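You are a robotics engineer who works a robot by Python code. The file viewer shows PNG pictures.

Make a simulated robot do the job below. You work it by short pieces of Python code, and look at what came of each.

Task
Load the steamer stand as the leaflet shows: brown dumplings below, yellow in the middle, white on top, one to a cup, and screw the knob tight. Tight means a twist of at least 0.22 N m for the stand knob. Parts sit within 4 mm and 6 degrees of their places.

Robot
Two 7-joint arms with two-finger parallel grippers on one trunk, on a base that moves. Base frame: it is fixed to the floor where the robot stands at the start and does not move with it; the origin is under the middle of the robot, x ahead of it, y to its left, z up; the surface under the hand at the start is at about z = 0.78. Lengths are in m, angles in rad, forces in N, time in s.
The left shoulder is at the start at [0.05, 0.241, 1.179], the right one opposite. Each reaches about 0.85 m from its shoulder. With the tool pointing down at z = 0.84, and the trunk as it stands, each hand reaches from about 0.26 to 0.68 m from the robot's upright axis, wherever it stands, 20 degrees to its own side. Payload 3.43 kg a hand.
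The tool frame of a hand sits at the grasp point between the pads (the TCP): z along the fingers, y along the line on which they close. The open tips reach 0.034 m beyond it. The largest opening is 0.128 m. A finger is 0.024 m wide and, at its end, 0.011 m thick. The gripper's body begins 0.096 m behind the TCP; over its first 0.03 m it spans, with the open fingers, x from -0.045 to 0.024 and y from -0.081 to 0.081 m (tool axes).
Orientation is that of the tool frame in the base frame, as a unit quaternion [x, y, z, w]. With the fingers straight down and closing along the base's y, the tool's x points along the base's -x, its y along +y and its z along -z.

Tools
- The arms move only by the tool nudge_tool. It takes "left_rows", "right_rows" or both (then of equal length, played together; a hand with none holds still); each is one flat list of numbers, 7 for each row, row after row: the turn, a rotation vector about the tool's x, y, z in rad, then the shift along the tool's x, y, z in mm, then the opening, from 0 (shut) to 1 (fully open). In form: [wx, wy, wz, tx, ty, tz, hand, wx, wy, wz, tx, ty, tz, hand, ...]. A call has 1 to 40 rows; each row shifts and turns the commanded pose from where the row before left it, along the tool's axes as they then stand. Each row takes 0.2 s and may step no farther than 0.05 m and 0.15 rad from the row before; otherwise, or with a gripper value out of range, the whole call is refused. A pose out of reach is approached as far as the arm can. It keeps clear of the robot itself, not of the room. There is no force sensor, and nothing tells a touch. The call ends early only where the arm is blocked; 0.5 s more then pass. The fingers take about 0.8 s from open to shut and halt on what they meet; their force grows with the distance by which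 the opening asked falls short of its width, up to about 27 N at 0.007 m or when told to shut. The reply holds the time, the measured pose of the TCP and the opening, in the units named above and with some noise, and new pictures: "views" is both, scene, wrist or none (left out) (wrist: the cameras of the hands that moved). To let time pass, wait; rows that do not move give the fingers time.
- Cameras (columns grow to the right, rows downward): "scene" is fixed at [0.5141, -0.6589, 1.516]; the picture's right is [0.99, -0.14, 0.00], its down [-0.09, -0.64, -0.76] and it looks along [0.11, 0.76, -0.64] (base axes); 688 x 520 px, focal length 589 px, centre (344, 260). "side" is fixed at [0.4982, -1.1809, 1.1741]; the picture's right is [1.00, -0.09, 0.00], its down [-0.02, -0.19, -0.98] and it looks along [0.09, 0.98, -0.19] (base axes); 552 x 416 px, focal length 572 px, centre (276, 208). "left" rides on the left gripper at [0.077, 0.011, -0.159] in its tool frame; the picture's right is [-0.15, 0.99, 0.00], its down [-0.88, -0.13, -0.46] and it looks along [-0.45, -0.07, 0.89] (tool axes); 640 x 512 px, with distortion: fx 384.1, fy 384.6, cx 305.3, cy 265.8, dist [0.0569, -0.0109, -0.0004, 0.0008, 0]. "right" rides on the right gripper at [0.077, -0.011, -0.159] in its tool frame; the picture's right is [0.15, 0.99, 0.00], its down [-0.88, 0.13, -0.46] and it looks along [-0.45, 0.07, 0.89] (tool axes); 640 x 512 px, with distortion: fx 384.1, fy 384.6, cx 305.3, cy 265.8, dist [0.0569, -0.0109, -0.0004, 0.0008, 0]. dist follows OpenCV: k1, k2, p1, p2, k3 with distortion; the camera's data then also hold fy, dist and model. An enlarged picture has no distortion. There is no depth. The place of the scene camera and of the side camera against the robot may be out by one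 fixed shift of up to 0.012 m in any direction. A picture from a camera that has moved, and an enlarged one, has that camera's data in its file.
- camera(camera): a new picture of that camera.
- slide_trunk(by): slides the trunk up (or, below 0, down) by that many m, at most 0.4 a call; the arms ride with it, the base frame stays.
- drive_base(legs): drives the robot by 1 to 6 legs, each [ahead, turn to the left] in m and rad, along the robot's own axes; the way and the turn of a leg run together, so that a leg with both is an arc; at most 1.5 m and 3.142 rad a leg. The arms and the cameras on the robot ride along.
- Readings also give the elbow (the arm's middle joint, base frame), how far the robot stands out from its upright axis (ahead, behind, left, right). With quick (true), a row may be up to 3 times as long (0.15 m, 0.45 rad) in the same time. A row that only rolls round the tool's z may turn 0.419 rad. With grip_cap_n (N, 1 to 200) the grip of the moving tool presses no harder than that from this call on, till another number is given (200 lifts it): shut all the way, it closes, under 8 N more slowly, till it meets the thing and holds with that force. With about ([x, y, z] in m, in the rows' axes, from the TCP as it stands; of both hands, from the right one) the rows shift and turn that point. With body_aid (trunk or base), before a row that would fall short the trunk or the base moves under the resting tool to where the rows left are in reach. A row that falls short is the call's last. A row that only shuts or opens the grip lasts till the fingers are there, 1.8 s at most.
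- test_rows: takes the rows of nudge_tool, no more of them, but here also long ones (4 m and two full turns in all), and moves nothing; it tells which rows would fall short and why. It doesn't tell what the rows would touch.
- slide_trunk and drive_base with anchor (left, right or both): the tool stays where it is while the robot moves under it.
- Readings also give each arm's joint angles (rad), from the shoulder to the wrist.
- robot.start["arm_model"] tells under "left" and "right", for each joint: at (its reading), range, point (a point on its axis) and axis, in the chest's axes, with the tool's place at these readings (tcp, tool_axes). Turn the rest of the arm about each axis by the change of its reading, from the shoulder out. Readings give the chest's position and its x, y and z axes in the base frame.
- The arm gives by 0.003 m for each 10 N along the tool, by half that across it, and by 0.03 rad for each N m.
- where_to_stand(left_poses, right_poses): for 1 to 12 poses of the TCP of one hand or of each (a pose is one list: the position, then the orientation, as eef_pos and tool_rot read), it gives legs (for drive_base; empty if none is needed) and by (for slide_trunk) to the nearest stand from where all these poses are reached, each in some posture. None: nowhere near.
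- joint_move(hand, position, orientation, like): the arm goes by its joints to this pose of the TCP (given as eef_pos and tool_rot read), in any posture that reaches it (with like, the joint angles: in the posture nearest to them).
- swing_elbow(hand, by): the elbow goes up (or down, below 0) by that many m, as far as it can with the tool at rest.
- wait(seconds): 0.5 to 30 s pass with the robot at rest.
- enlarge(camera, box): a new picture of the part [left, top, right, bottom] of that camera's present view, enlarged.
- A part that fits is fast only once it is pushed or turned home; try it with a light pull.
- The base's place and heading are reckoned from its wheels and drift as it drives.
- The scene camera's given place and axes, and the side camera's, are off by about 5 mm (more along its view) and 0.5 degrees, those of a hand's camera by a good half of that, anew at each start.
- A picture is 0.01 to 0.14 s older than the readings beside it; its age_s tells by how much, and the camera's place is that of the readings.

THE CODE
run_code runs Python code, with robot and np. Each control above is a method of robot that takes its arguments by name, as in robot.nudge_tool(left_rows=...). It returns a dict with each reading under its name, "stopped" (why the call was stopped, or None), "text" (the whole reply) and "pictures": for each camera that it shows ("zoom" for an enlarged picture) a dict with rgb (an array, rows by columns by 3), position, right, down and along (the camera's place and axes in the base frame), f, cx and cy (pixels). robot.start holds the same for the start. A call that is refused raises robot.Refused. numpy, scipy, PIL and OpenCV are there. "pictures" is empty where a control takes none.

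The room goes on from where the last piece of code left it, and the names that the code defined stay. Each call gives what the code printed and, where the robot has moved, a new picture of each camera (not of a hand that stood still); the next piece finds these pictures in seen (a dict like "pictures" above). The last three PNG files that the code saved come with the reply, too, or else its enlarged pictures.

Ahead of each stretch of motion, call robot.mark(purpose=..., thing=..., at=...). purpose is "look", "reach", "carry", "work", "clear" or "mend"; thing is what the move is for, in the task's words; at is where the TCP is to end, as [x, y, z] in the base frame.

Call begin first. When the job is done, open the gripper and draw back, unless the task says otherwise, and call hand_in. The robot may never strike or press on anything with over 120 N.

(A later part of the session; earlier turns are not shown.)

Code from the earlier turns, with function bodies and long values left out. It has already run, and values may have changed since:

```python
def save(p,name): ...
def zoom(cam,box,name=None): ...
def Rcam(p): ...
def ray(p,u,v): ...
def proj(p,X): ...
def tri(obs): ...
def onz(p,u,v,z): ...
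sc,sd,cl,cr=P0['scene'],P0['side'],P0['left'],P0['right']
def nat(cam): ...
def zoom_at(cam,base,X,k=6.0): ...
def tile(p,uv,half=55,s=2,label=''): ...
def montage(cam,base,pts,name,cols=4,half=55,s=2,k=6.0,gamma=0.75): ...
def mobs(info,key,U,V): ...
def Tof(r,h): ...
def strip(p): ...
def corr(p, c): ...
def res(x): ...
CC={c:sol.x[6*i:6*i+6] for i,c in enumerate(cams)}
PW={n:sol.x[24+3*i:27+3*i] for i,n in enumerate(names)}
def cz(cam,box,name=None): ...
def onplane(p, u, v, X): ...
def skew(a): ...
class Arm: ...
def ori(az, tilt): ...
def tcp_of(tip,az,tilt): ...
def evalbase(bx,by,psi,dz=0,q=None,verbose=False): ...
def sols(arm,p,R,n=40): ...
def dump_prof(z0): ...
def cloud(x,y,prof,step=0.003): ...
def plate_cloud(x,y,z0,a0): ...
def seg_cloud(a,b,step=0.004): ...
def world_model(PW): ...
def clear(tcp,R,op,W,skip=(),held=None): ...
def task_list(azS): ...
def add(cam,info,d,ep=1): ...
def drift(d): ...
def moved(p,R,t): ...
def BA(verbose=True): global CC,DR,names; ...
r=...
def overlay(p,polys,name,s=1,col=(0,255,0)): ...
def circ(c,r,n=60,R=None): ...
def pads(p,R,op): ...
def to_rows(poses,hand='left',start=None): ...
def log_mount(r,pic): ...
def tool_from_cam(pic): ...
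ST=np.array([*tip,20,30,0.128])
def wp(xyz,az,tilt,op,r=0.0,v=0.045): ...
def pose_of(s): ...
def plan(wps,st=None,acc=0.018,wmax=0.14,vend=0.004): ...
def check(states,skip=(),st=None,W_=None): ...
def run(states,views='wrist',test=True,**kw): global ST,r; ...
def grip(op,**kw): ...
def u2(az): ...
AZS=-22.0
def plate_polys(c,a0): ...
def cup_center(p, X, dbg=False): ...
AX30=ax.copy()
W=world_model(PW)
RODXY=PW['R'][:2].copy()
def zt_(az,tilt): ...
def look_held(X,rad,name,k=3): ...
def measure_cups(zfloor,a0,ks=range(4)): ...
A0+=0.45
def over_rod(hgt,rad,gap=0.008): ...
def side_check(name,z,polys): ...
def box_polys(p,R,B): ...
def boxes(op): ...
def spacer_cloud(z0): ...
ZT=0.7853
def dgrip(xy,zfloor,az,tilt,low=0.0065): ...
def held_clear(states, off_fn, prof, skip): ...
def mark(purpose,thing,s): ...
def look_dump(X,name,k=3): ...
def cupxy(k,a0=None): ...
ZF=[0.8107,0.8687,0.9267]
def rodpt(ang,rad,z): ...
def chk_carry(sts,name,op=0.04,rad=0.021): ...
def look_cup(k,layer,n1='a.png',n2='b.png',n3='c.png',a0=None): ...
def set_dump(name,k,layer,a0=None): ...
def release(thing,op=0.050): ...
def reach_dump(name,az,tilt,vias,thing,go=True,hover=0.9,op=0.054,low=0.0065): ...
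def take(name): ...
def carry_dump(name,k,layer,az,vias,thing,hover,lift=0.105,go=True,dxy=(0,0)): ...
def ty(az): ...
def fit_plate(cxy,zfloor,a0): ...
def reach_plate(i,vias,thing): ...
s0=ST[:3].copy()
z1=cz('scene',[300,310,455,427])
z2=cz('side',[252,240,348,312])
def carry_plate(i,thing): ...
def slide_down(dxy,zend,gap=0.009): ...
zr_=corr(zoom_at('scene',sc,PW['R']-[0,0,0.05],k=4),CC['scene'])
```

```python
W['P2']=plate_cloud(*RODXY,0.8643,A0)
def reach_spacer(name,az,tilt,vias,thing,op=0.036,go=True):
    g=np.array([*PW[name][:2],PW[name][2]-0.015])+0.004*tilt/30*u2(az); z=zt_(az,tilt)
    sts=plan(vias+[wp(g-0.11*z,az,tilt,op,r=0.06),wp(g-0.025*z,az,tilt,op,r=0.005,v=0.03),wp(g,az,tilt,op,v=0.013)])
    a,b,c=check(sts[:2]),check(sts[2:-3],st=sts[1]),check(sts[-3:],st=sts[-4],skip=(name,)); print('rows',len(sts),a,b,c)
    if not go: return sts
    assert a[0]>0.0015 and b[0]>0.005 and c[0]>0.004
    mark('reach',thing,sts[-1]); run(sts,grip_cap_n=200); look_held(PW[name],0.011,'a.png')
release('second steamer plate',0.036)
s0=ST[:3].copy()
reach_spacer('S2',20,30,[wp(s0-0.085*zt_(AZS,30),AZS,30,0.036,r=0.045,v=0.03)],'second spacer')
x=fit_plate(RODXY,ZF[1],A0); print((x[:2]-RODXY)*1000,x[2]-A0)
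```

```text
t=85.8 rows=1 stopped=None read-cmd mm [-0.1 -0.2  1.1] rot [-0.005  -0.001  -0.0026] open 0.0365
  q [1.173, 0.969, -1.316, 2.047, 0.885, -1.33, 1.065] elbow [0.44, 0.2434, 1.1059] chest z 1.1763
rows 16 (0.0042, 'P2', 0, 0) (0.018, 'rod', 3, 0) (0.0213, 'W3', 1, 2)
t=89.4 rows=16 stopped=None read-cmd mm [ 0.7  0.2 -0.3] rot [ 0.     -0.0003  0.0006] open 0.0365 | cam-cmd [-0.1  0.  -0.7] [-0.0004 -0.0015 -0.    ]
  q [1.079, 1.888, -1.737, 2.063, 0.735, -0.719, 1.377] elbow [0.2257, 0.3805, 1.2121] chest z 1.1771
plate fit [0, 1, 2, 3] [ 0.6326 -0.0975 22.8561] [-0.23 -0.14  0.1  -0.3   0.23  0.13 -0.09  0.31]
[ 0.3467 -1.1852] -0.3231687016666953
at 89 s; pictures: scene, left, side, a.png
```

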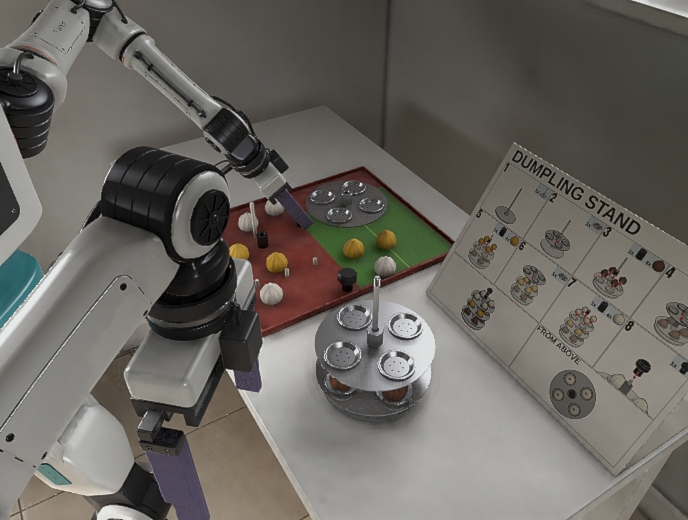

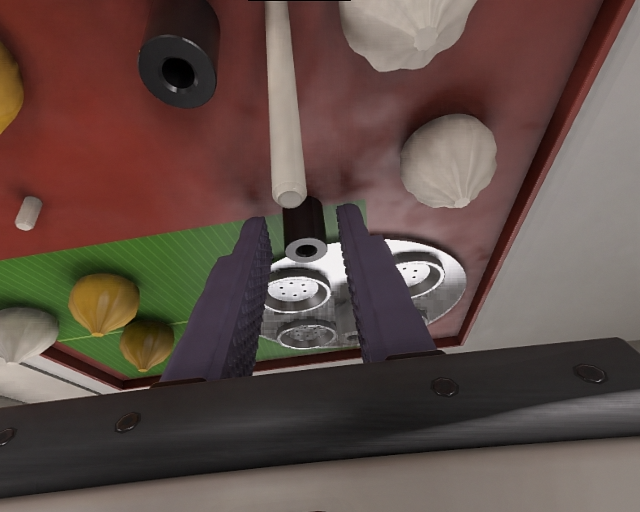

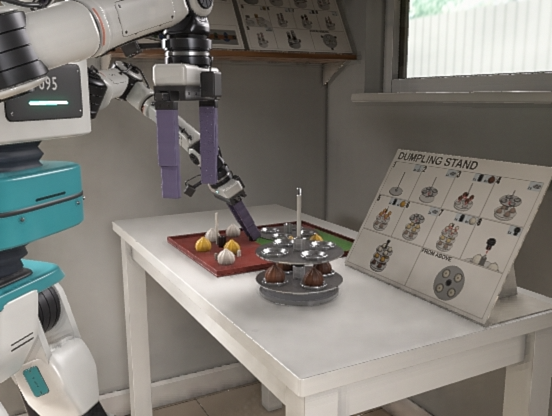

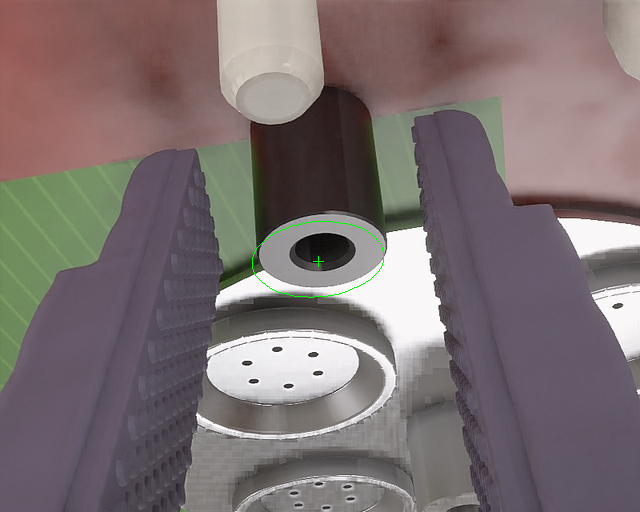

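```python
def carry_spacer(name,thing,az,tilt,axy,zend,lift=0.09):
    grip(0.0,views='none'); assert 0.018<r['left_opening']<0.024
    g=ST[:3].copy(); top=np.array([axy[0],axy[1],PW['R'][2]+0.013+0.008]); d=(g-top)[:2]; d/=np.linalg.norm(d)
    sts=plan([wp(g+[0,0,lift],ST[3],tilt,0,r=0.06,v=0.03),wp([*(top[:2]+0.09*d),top[2]+0.022],az+(ST[3]-az)*0.15,tilt,0,r=0.08,v=0.045),wp(top+[0,0,0.018],az,tilt,0,r=0.015,v=0.04),wp(top,az,tilt,0,v=0.012)],acc=0.015)
    s2=sts.copy(); s2[:,5]=0.022; st=ST.copy(); st[5]=0.022; c=check(s2[:-2],skip=(name,),st=st); h=held_clear(sts[:-2],lambda x:np.array([0,0,0.001])-0.004*tilt/30*u2(x[3]),0.017,(name,)); print(len(sts),c,h)
    assert c[0]>0.004 and h[0]>0.004
    mark('carry',thing,np.r_[top[:2],zend,az,tilt,0]); run(sts)
    return over_rod(0.028,0.011)
zz=carry_spacer('S2','second spacer onto the rod',AZS,30,AX30[:2]+[0.0003,-0.0005],0.9065)
```

```text
t=90.2 rows=1 stopped=None read-cmd mm [ 0.3 -0.3 -0.4] rot [ 0.0019 -0.      0.0011] open 0.0204
  q [1.079, 1.89, -1.733, 2.065, 0.737, -0.721, 1.375] elbow [0.2265, 0.3841, 1.2131] chest z 1.1771
15 (0.0244, 'P3', 0, 0) (0.0179, 'P3', 0)
t=93.8 rows=15 stopped=None read-cmd mm [-1.2 -0.  -1.2] rot [ 0.0023  0.0035 -0.0033] open 0.0204 | cam-cmd [-0.1  0.5 -1. ] [ 0.0014  0.0012 -0.0037]
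  q [1.382, 0.927, -1.101, 2.042, 1.162, -1.628, 0.972] elbow [0.4557, 0.2306, 1.15] chest z 1.1773
scene mm/px 0.0733
side mm/px 0.1083
left mm/px 0.0682
at 94 s; pictures: scene, left, side, a.png, b.png, c.png
```

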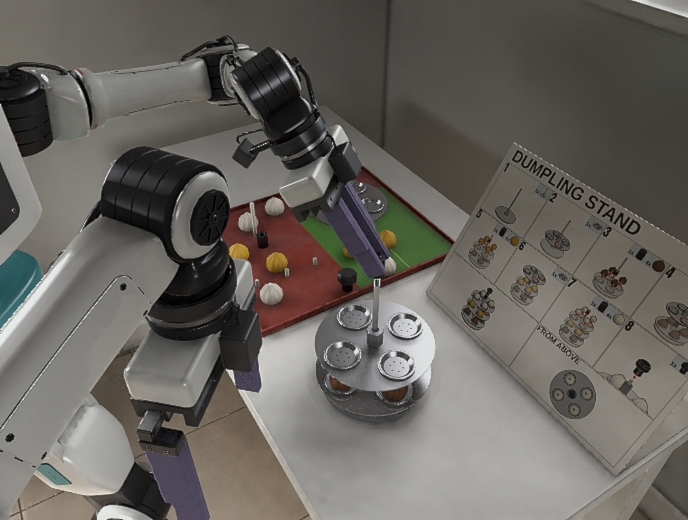

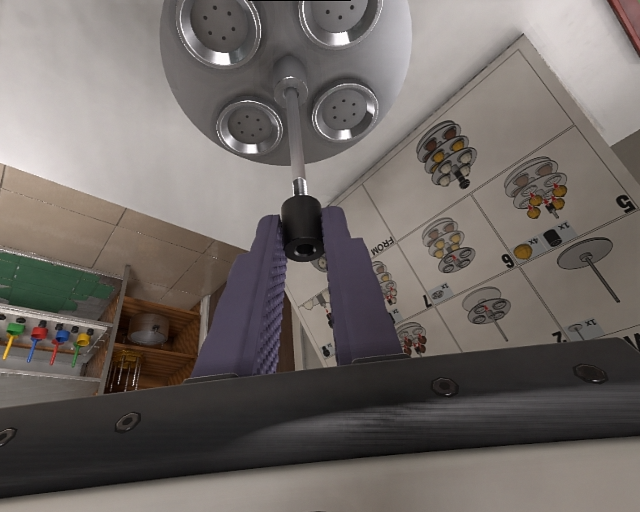

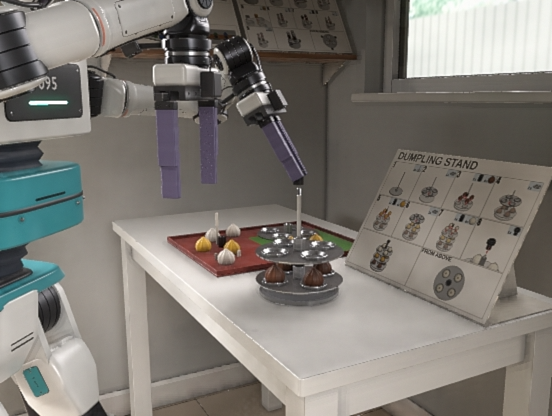

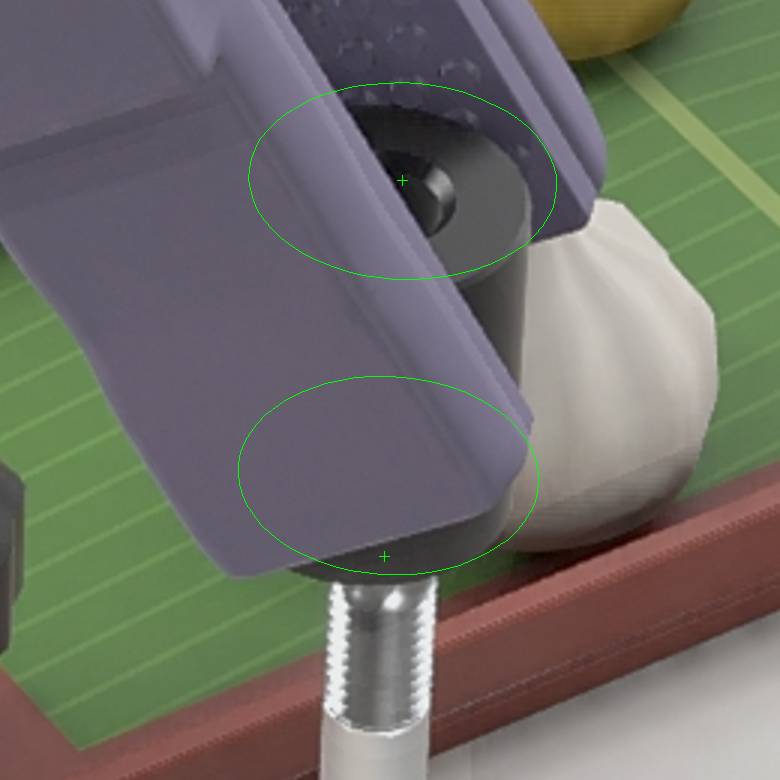

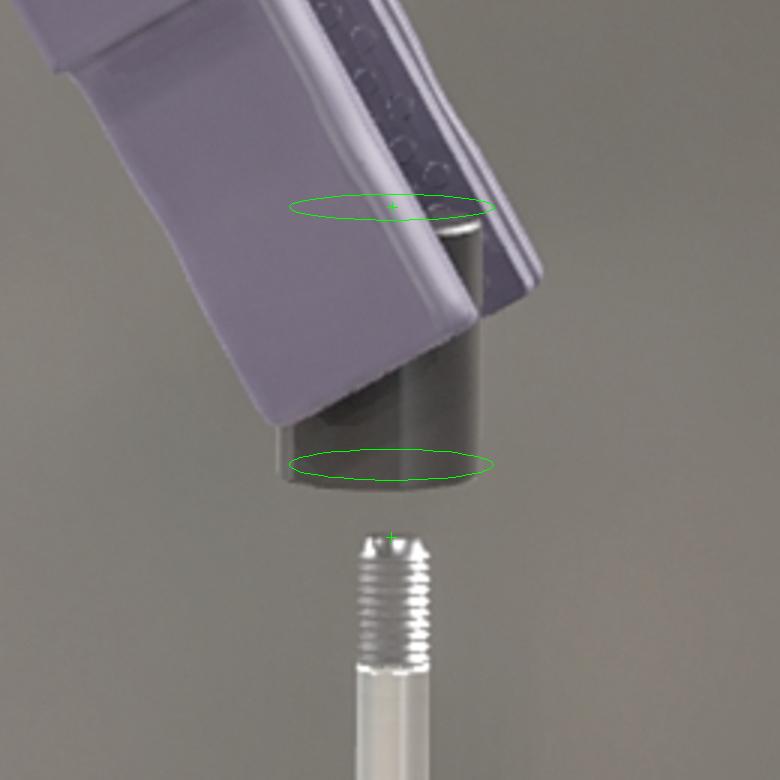

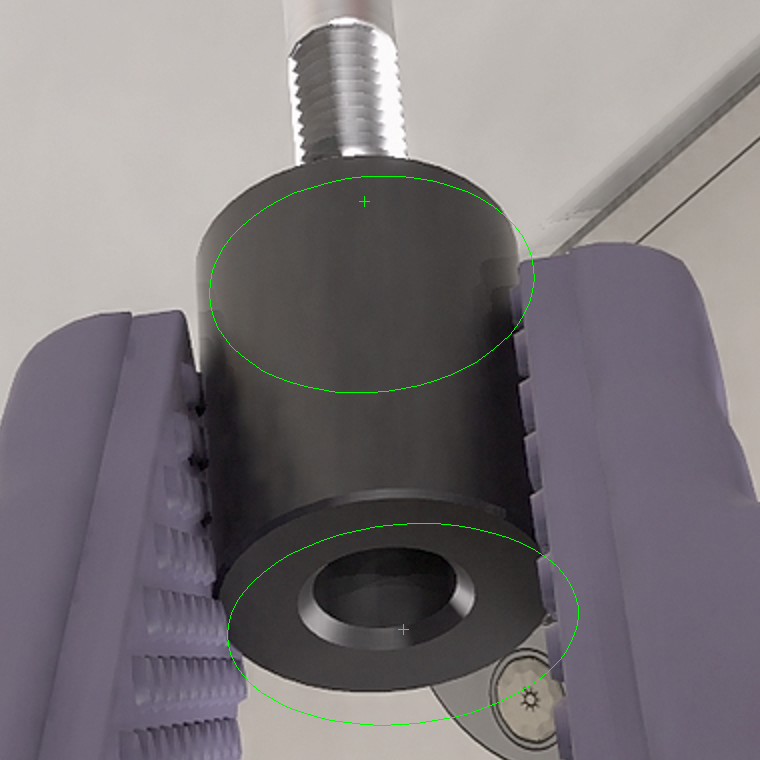

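```python
slide_down((0.0014,-0.0001),0.9083,gap=0.007)
side_check('a.png',0.90,[[np.array([*RODXY,0.8943])],[np.array([*RODXY,0.9223])]])
for k,az,tilt in(('Y4',5,8),('Y4',-15,6),('Y3',-22,0),('Y2',-40,0),('Y1',-15,0),('Y1',-22,0)):
    g=dgrip(PW[k],ZT,az,tilt); print(k,az,clear(tcp_of(g,az,tilt),ori(az,tilt),0.054,W,skip=(k,'S2')))
```

```text
t=96.0 rows=9 stopped=None read-cmd mm [ 0.2  1.6 -1.1] rot [ 0.0004  0.0039 -0.0038] open 0.0204 | cam-cmd [ 0.1  0.4 -1.1] [ 0.0021  0.0022 -0.0022]
  q [1.178, 0.962, -1.223, 2.056, 0.941, -1.412, 1.023] elbow [0.4423, 0.2419, 1.1118] chest z 1.1774
Y4 5 (0.019474573061314934, 'W4', 3)
Y4 -15 (0.02062754665671644, 'W4', 3)
Y3 -22 (0.02335605496020196, 'Y4', 0)
Y2 -40 (0.01862516294288953, 'p1', 3)
Y1 -15 (0.008932721034503505, 'tray', 3)
Y1 -22 (0.006481320948757144, 'tray', 3)
at 96 s; pictures: scene, left, side, a.png
```

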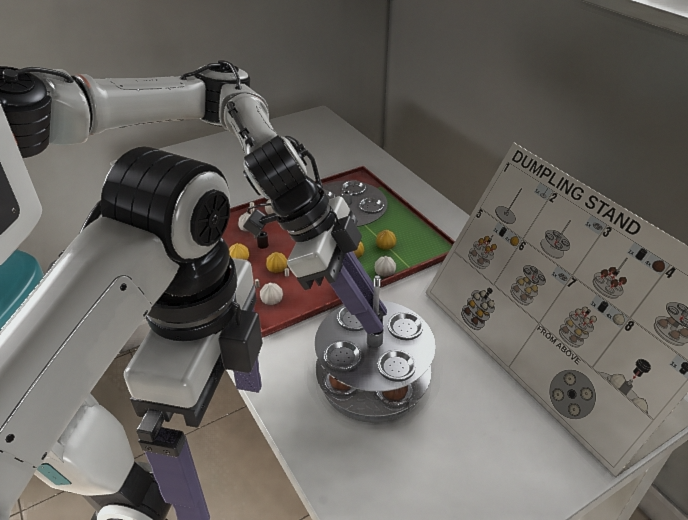

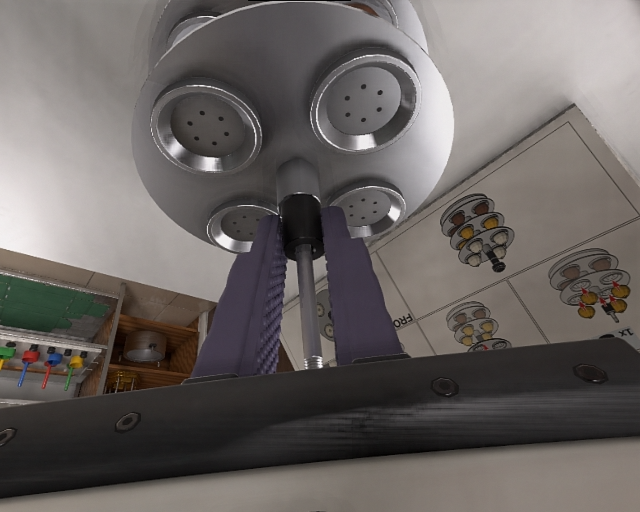

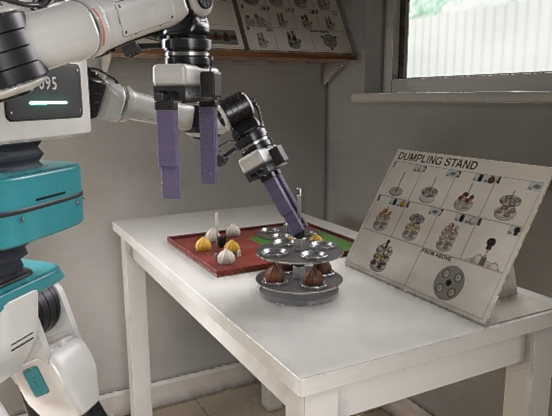

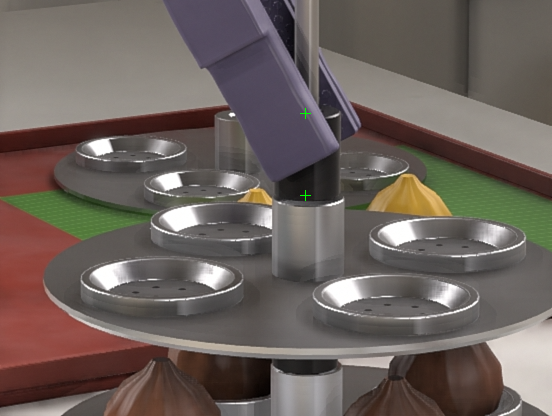

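```python
W['S2']=spacer_cloud(0.8943)
release('second spacer',0.036)
s0=ST[:3].copy()
sts=reach_dump('Y3',-20,0,[wp(s0-0.075*zt_(AZS,30),AZS,30,0.04,r=0.04,v=0.03),wp([0.615,0.04,0.965],-21,16,0.048,r=0.06)],'yellow dumpling 1',hover=0.885)
look_dump(PW['Y3'],'a.png')
x=fit_plate(RODXY,ZF[1],A0); print((x[:2]-RODXY)*1000,x[2]-A0)
```

```text
t=96.8 rows=1 stopped=None read-cmd mm [ 0.3  1.6 -1.1] rot [ 0.0019  0.0041 -0.001 ] open 0.0365
  q [1.178, 0.962, -1.223, 2.056, 0.941, -1.414, 1.023] elbow [0.4423, 0.2419, 1.1118] chest z 1.1774
rows 14 start (0.0062, 'S2', 0, 0) way (0.0152, 'rod', 3, 0) end (0.0247, 'Y4', 0, 2)
t=100.2 rows=14 stopped=None read-cmd mm [-1.3 -0.5  0.2] rot [ 0.      0.     -0.0006] open 0.0544 | cam-cmd [ 0.3  0.2 -0.7] [0.0011 0.0002 0.0016]
  q [1.023, 1.267, -1.236, 1.388, 1.447, -1.356, 0.113] elbow [0.383, 0.3137, 1.1289] chest z 1.1803
plate fit [0, 1, 2, 3] [ 0.6327 -0.0975 22.8568] [-0.24 -0.14  0.1  -0.3   0.23  0.13 -0.09  0.31]
[ 0.3629 -1.1757] -0.32245581200996654
at 100 s; pictures: scene, left, side, a.png
```

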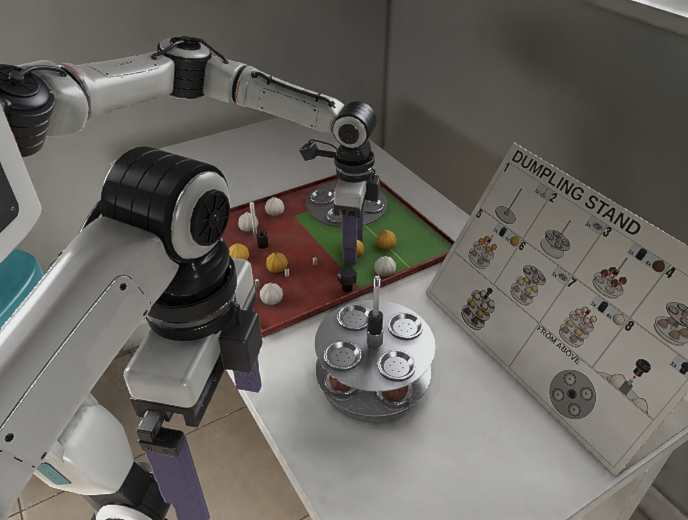

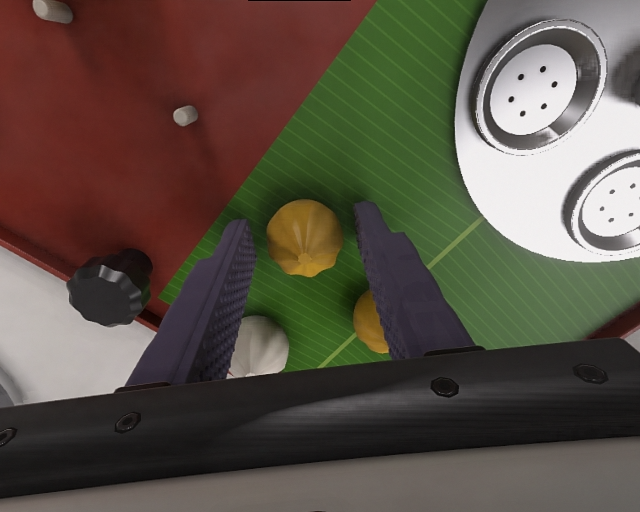

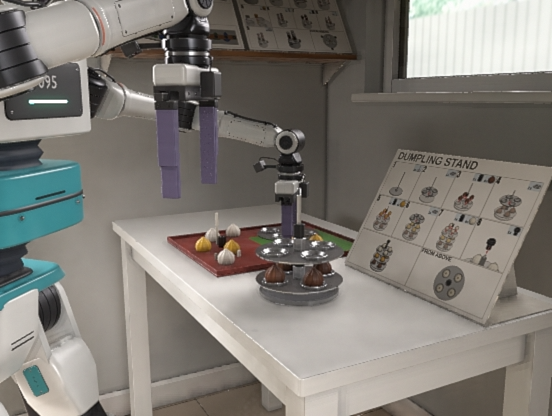

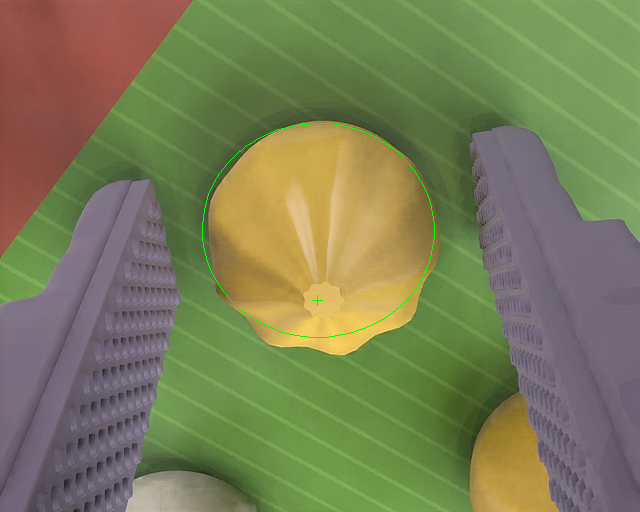

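```python
CUPC=[RODXY.copy(),RODXY+[0.0005,-0.0007],RODXY.copy()]; CUPA=[A0,A0-0.3,A0]; LAYER=1
def cupxy(k,a0=None): return CUPC[LAYER]+0.055*u2(CUPA[LAYER]+90*k)[:2]
take('Y3')
sts=carry_dump('Y3',3,1,-25,[wp(rodpt(35,0.11,0.925),-23,0,0,r=0.08),wp(rodpt(-30,0.082,0.922),-25,0,0,r=0.04,v=0.035)],'yellow dumpling 1 into a cup of the middle plate',0.915,lift=0.11)
look_cup(3,1,'a.png','b.png','c.png')
```

```text
t=101.9 rows=1 stopped=None read-cmd mm [-1.3 -0.5  0.2] rot [ 0.      0.     -0.0006] open 0.0383
  q [1.023, 1.267, -1.236, 1.388, 1.447, -1.356, 0.113] elbow [0.383, 0.3137, 1.1289] chest z 1.1803
rows 17 hand (0.0181, 'P2', 0, 14) end (0.0019, 'P2', 0, 1) held (0.0112, 'P2', 14)
t=105.8 rows=17 stopped=None read-cmd mm [ 0.2 -1.3  1. ] rot [-0.0015  0.0024  0.0031] open 0.0378 | cam-cmd [ 0.1 -0.2  1.1] [0.0006 0.0025 0.0013]
  q [1.33, 0.494, -1.255, 1.244, 1.306, -1.689, 0.623] elbow [0.4921, 0.1015, 1.117] chest z 1.1784
at 106 s; pictures: scene, left, side, a.png, b.png, c.png
```

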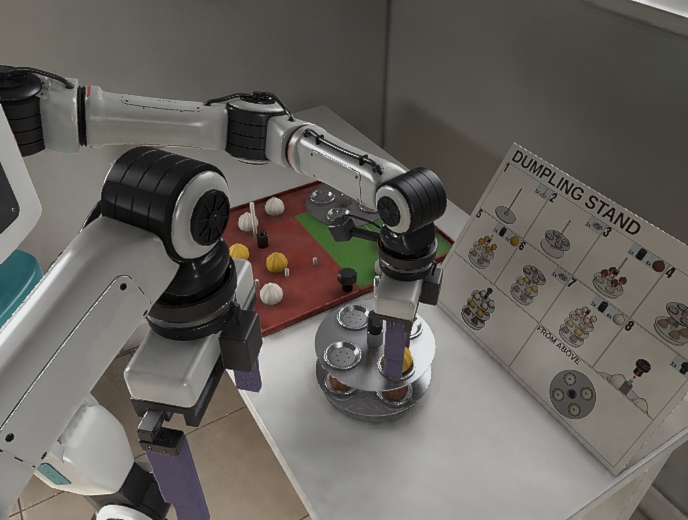

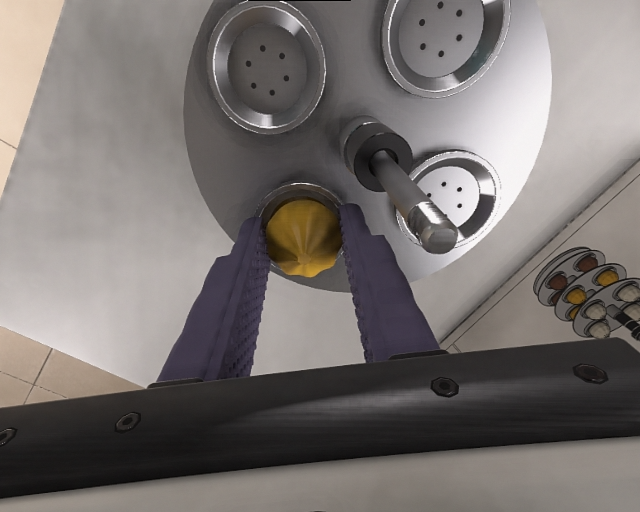

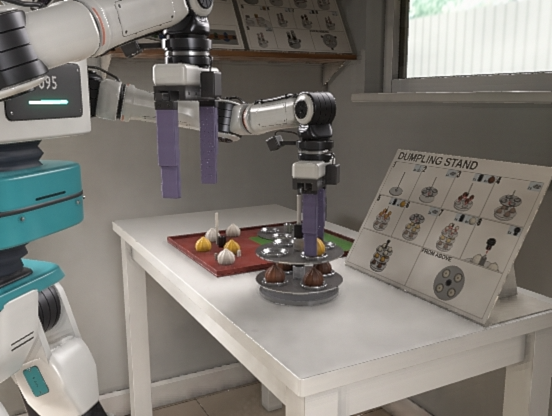

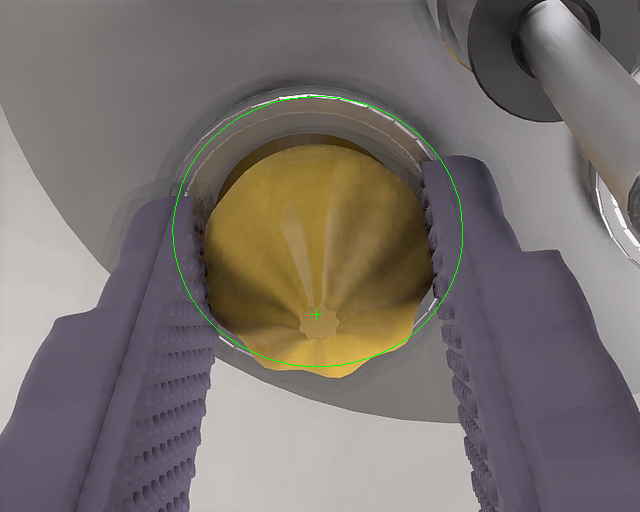

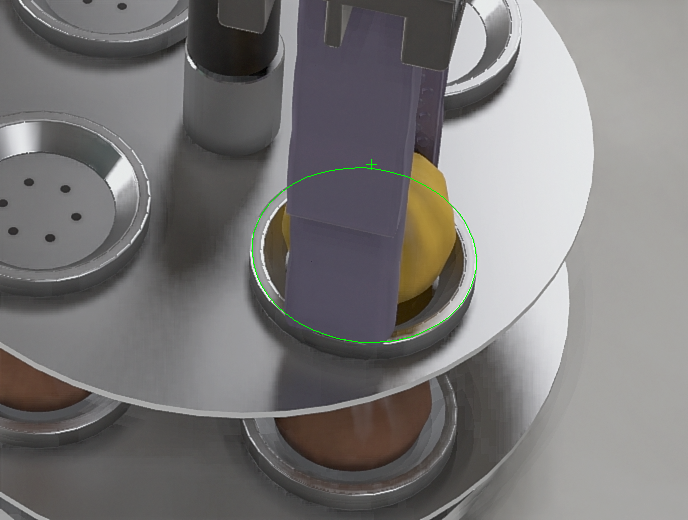

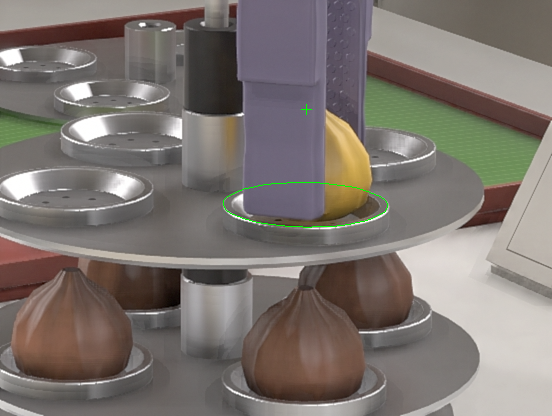

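```python
release('yellow dumpling 1'); set_dump('Y3',3,1)
s0=ST[:3].copy()
sts=reach_dump('Y1',-8,0,[wp([s0[0],s0[1],0.935],-25,0,0.05,r=0.025,v=0.03),wp(rodpt(35,0.085,0.935),-24,0,0.052,r=0.05,v=0.04)],'yellow dumpling 2',hover=0.895)
look_dump(PW['Y1'],'a.png'); look_cup(3,1,None,'b.png','c.png')
```

```text
t=106.5 rows=1 stopped=None read-cmd mm [ 0.2 -1.1  1. ] rot [-0.0015  0.0024  0.0031] open 0.0499
  q [1.328, 0.494, -1.253, 1.246, 1.306, -1.689, 0.623] elbow [0.4921, 0.1015, 1.117] chest z 1.1784
rows 18 start (0.0048, 'Y3', 0, 0) way (0.0188, 'S2', 0, 0) end (0.012, 'tray', 3, 2)
t=110.6 rows=18 stopped=None read-cmd mm [0.4 1.2 0.7] rot [-0.0019  0.0021 -0.0026] open 0.0538 | cam-cmd [ 2.   1.7 -0.5] [-0.0015  0.0033 -0.0013]
  q [0.923, 1.888, -1.508, 2.217, 1.381, -1.011, 0.602] elbow [0.2343, 0.3785, 1.2253] chest z 1.1757
at 111 s; pictures: scene, left, side, a.png, b.png, c.png
```

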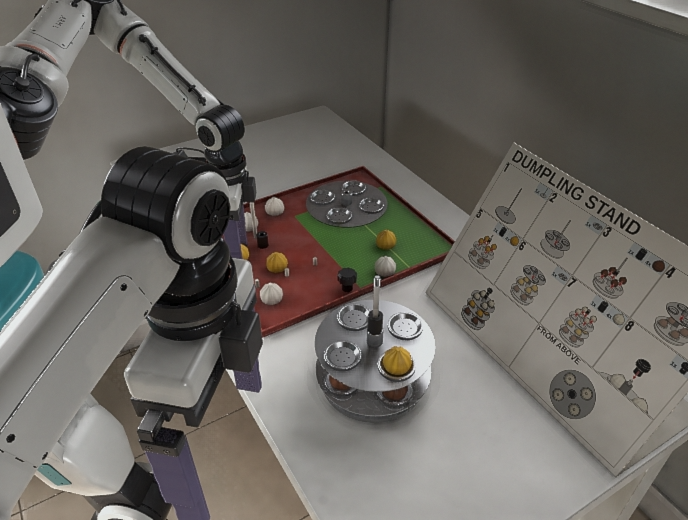

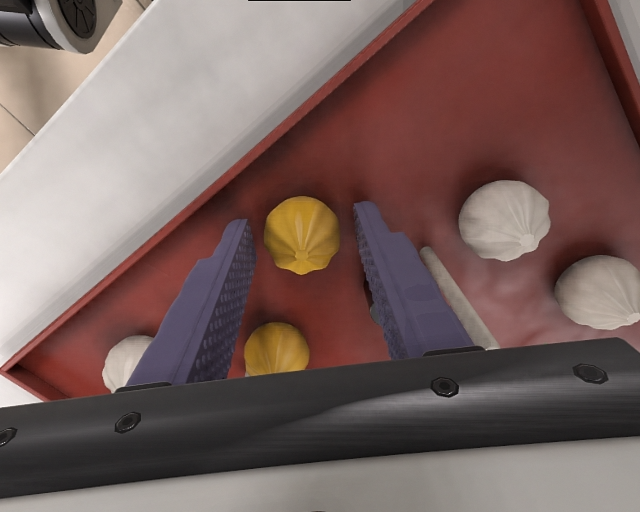

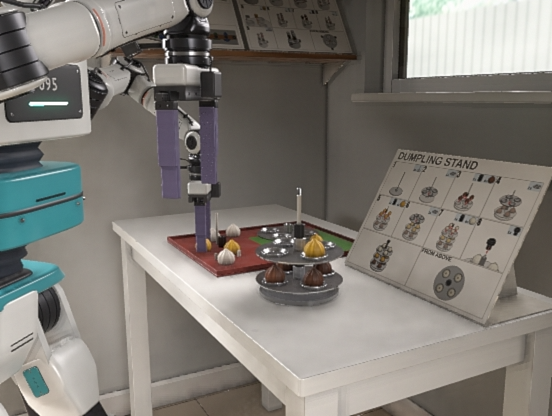

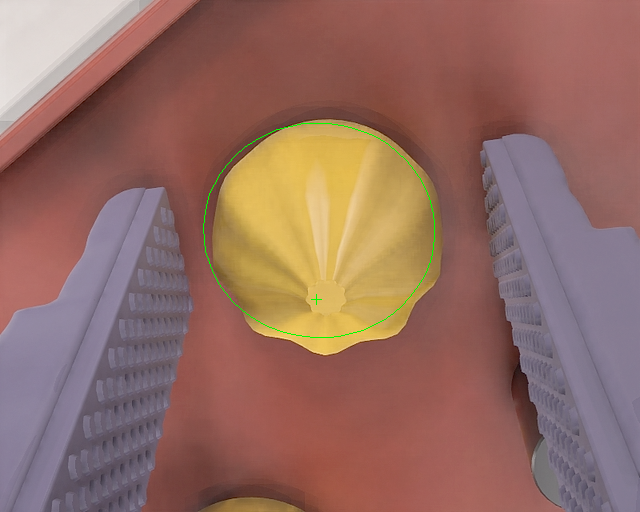

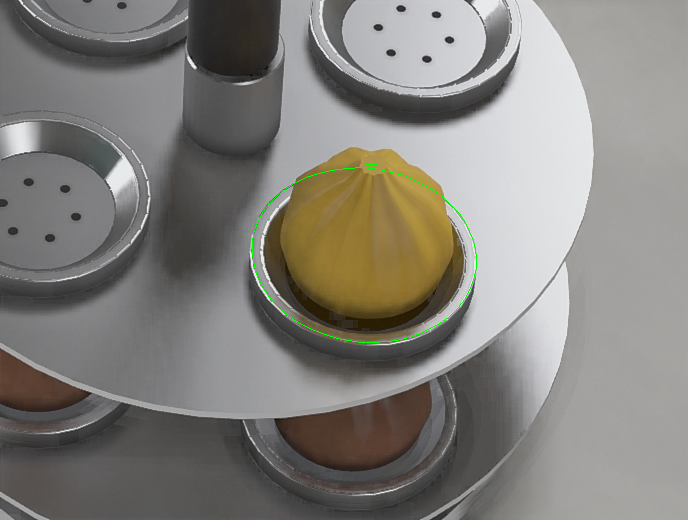

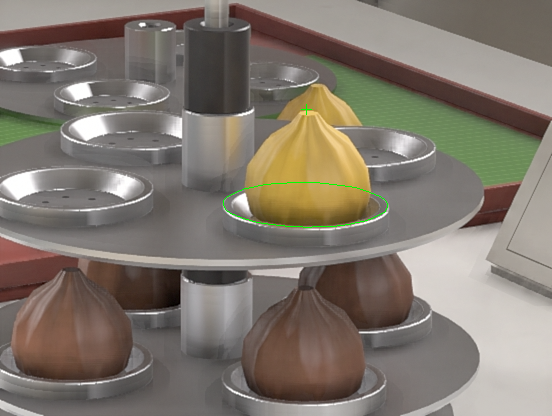

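```python
take('Y1')
sts=carry_dump('Y1',2,1,-16,[wp(rodpt(165,0.13,0.925),-14,0,0,r=0.07)],'yellow dumpling 2 into a cup of the middle plate',0.92,lift=0.105,dxy=0.001*u2(-16)[:2])
look_cup(2,1,'a.png','b.png','c.png')
```

```text
t=112.1 rows=1 stopped=None read-cmd mm [0.4 1.2 0.8] rot [-0.0019  0.0021 -0.0026] open 0.0386
  q [0.923, 1.89, -1.508, 2.218, 1.381, -1.011, 0.604] elbow [0.2343, 0.3785, 1.2253] chest z 1.1757
rows 16 hand (0.0155, 'tray', 3, 0) end (0.0019, 'P2', 0, 1) held (0.0115, 'P2', 13)
t=115.6 rows=16 stopped=None read-cmd mm [-0.1  0.7 -0.8] rot [0.0023 0.0017 0.0003] open 0.0382 | cam-cmd [1.1 1.8 0.3] [0.0023 0.0024 0.0011]
  q [1.241, 0.672, -1.222, 1.653, 1.326, -1.73, 0.991] elbow [0.4793, 0.1588, 1.103] chest z 1.1799
at 116 s; pictures: scene, left, side, a.png, b.png, c.png
```

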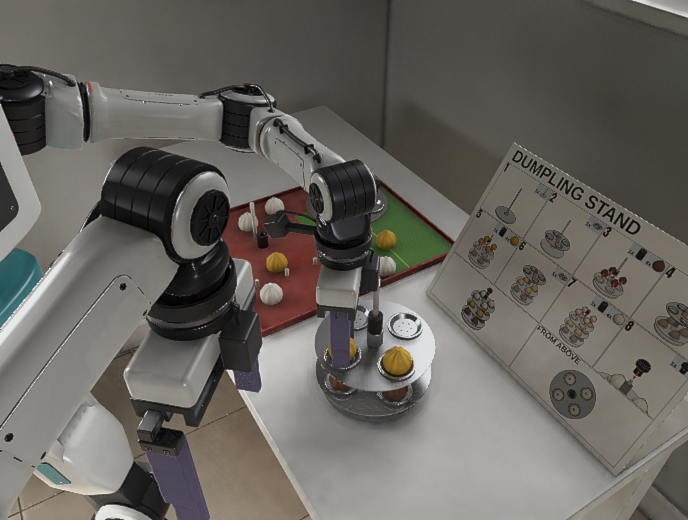

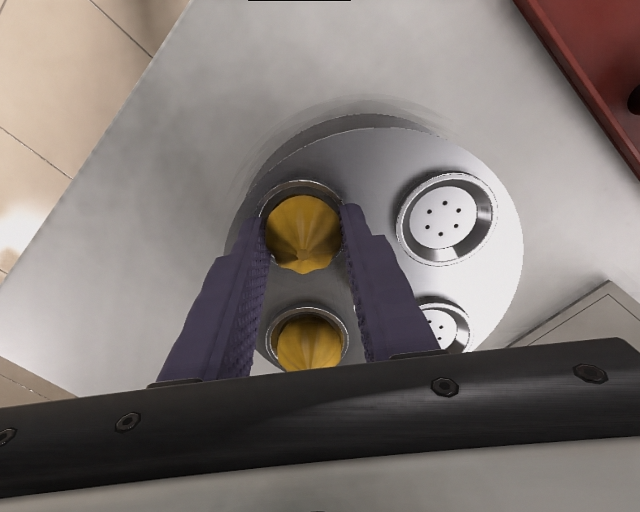

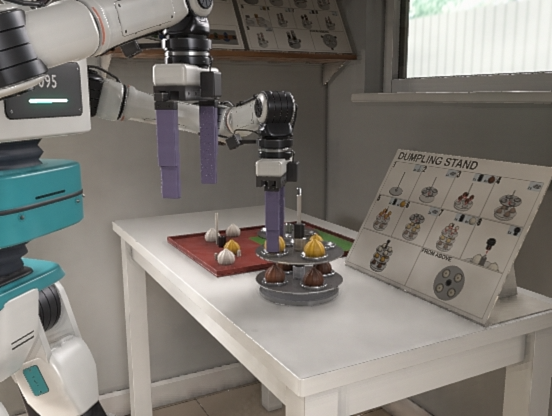

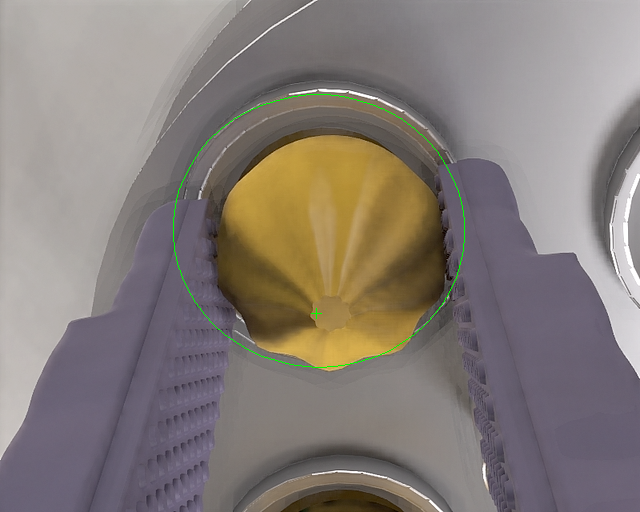

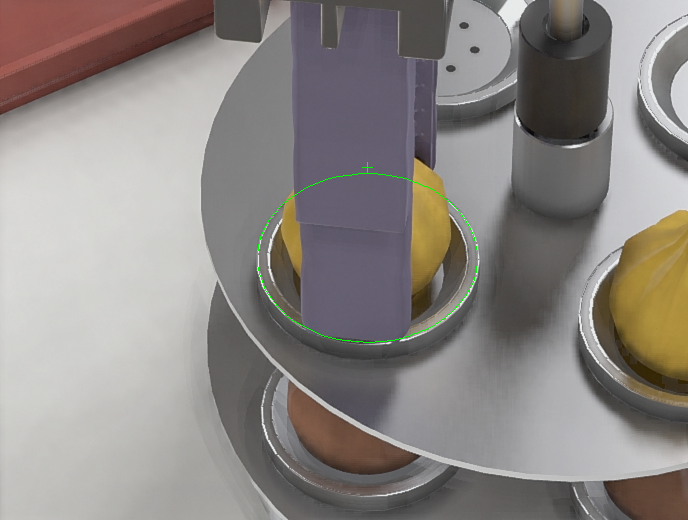

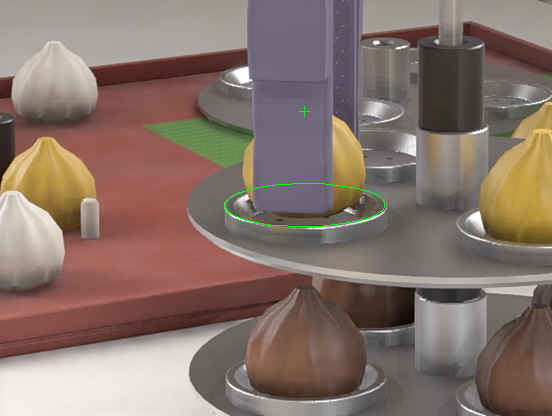

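```python
release('yellow dumpling 2'); set_dump('Y1',2,1)
s0=ST[:3].copy()
sts=reach_dump('Y2',-36,0,[wp([s0[0],s0[1],0.94],-16,0,0.05,r=0.025,v=0.03),wp(rodpt(140,0.13,0.935),-23,0,0.052,r=0.05,v=0.045)],'yellow dumpling 3',hover=0.89)
look_dump(PW['Y2'],'a.png'); look_cup(2,1,None,'b.png','c.png')
```

```text
t=116.4 rows=1 stopped=None read-cmd mm [-0.1  0.8 -0.6] rot [ 0.002  -0.0003  0.0003] open 0.0503
  q [1.241, 0.674, -1.222, 1.653, 1.326, -1.728, 0.991] elbow [0.4797, 0.1624, 1.1033] chest z 1.1799
rows 14 start (0.0048, 'Y1', 3, 0) way (0.0236, 'S2', 0, 0) end (0.0185, 'p1', 3, 2)
t=120.0 rows=14 stopped=None read-cmd mm [ 0.5  0.2 -1. ] rot [-0.0038  0.0012  0.0044] open 0.0554 | cam-cmd [ 1.6  1.4 -0.9] [-0.0046  0.0015  0.0037]
  q [0.96, 1.639, -1.389, 2.037, 1.408, -1.169, 0.164] elbow [0.2979, 0.3726, 1.1816] chest z 1.1773
at 120 s; pictures: scene, left, side, a.png, b.png, c.png
```

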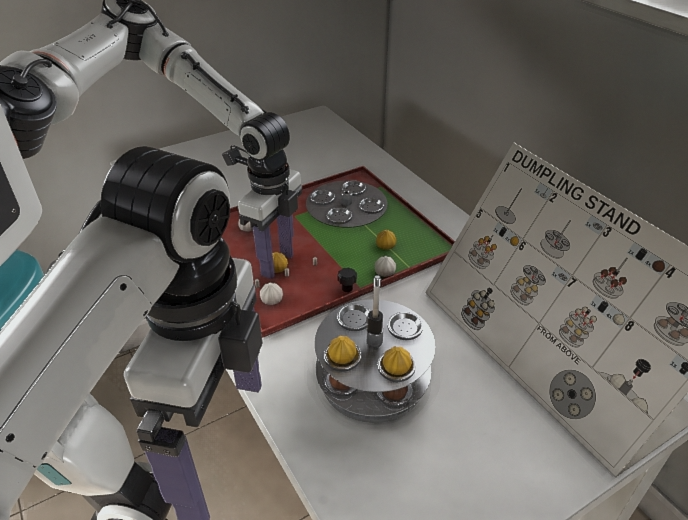

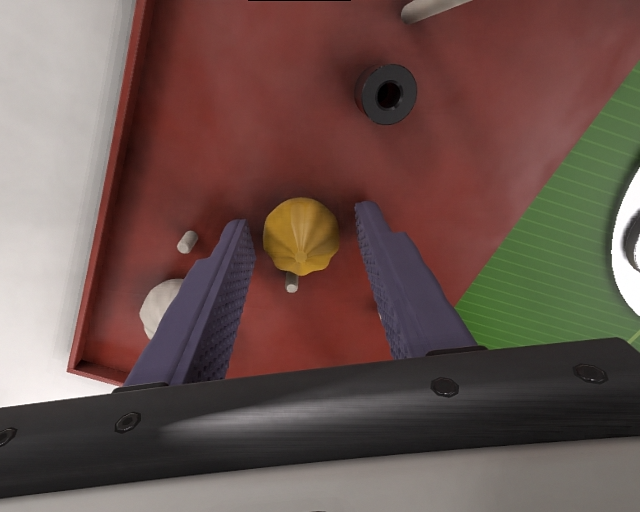

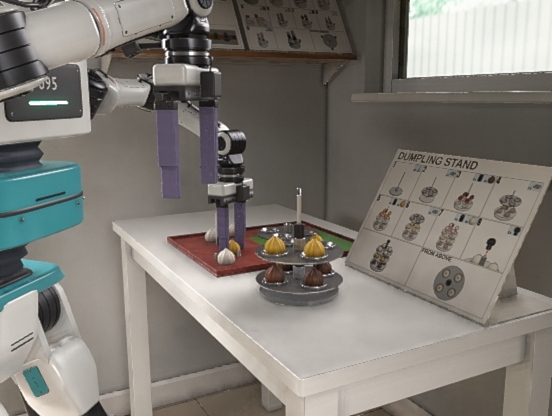

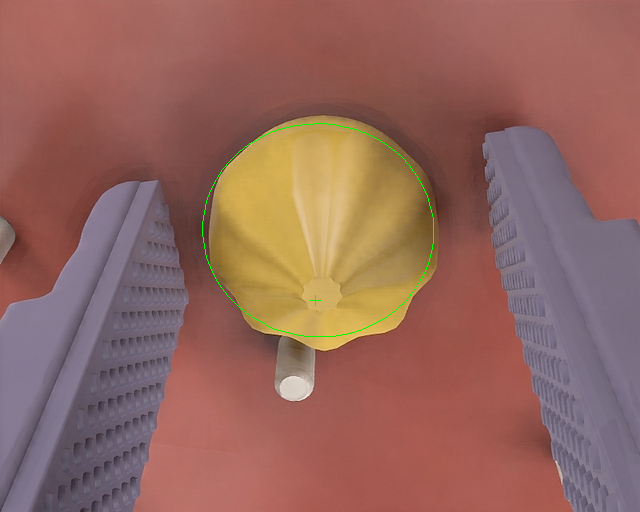

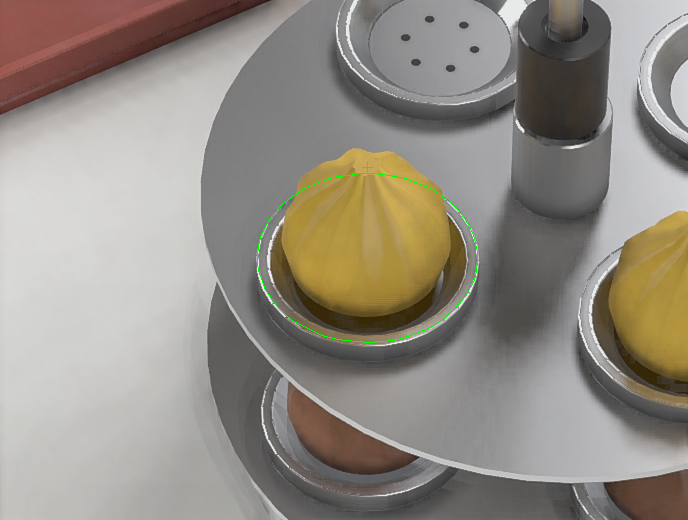

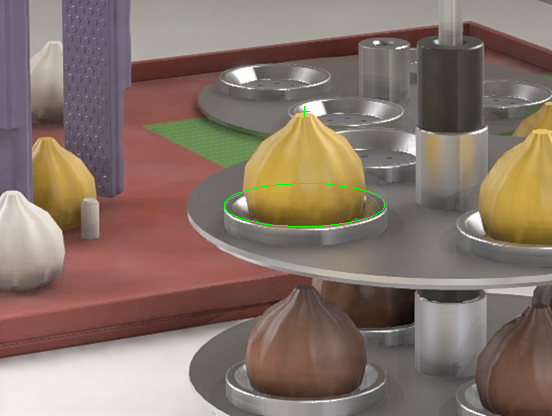

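```python
ST[:3]+=[0.0006,0.0009,0]
take('Y2')
sts=carry_dump('Y2',0,1,-24,[wp(rodpt(65,0.135,0.925),-26,0,0,r=0.07)],'yellow dumpling 3 into a cup of the middle plate',0.92,lift=0.10,dxy=0.0007*u2(-24)[:2])
look_cup(0,1,'a.png','b.png',None)
```

```text
t=121.6 rows=1 stopped=None read-cmd mm [-0.1 -0.8 -1. ] rot [-0.0038  0.0012 -0.0063] open 0.0386
  q [0.96, 1.639, -1.389, 2.037, 1.408, -1.169, 0.155] elbow [0.2979, 0.3726, 1.1816] chest z 1.1774
rows 15 hand (0.0149, 'p2', 3, 0) end (0.0019, 'P2', 0, 1) held (0.0053, 'p2', 0)
t=125.1 rows=15 stopped=None read-cmd mm [-1.4 -0.8 -0.8] rot [-0.0024 -0.0015  0.0017] open 0.0386 | cam-cmd [ 0.5  0.1 -2.2] [-0.0005 -0.001   0.0021]
  q [1.337, 0.642, -1.269, 1.239, 1.342, -1.658, 0.496] elbow [0.4852, 0.1516, 1.1211] chest z 1.1773
at 125 s; pictures: scene, left, side, a.png, b.png
```

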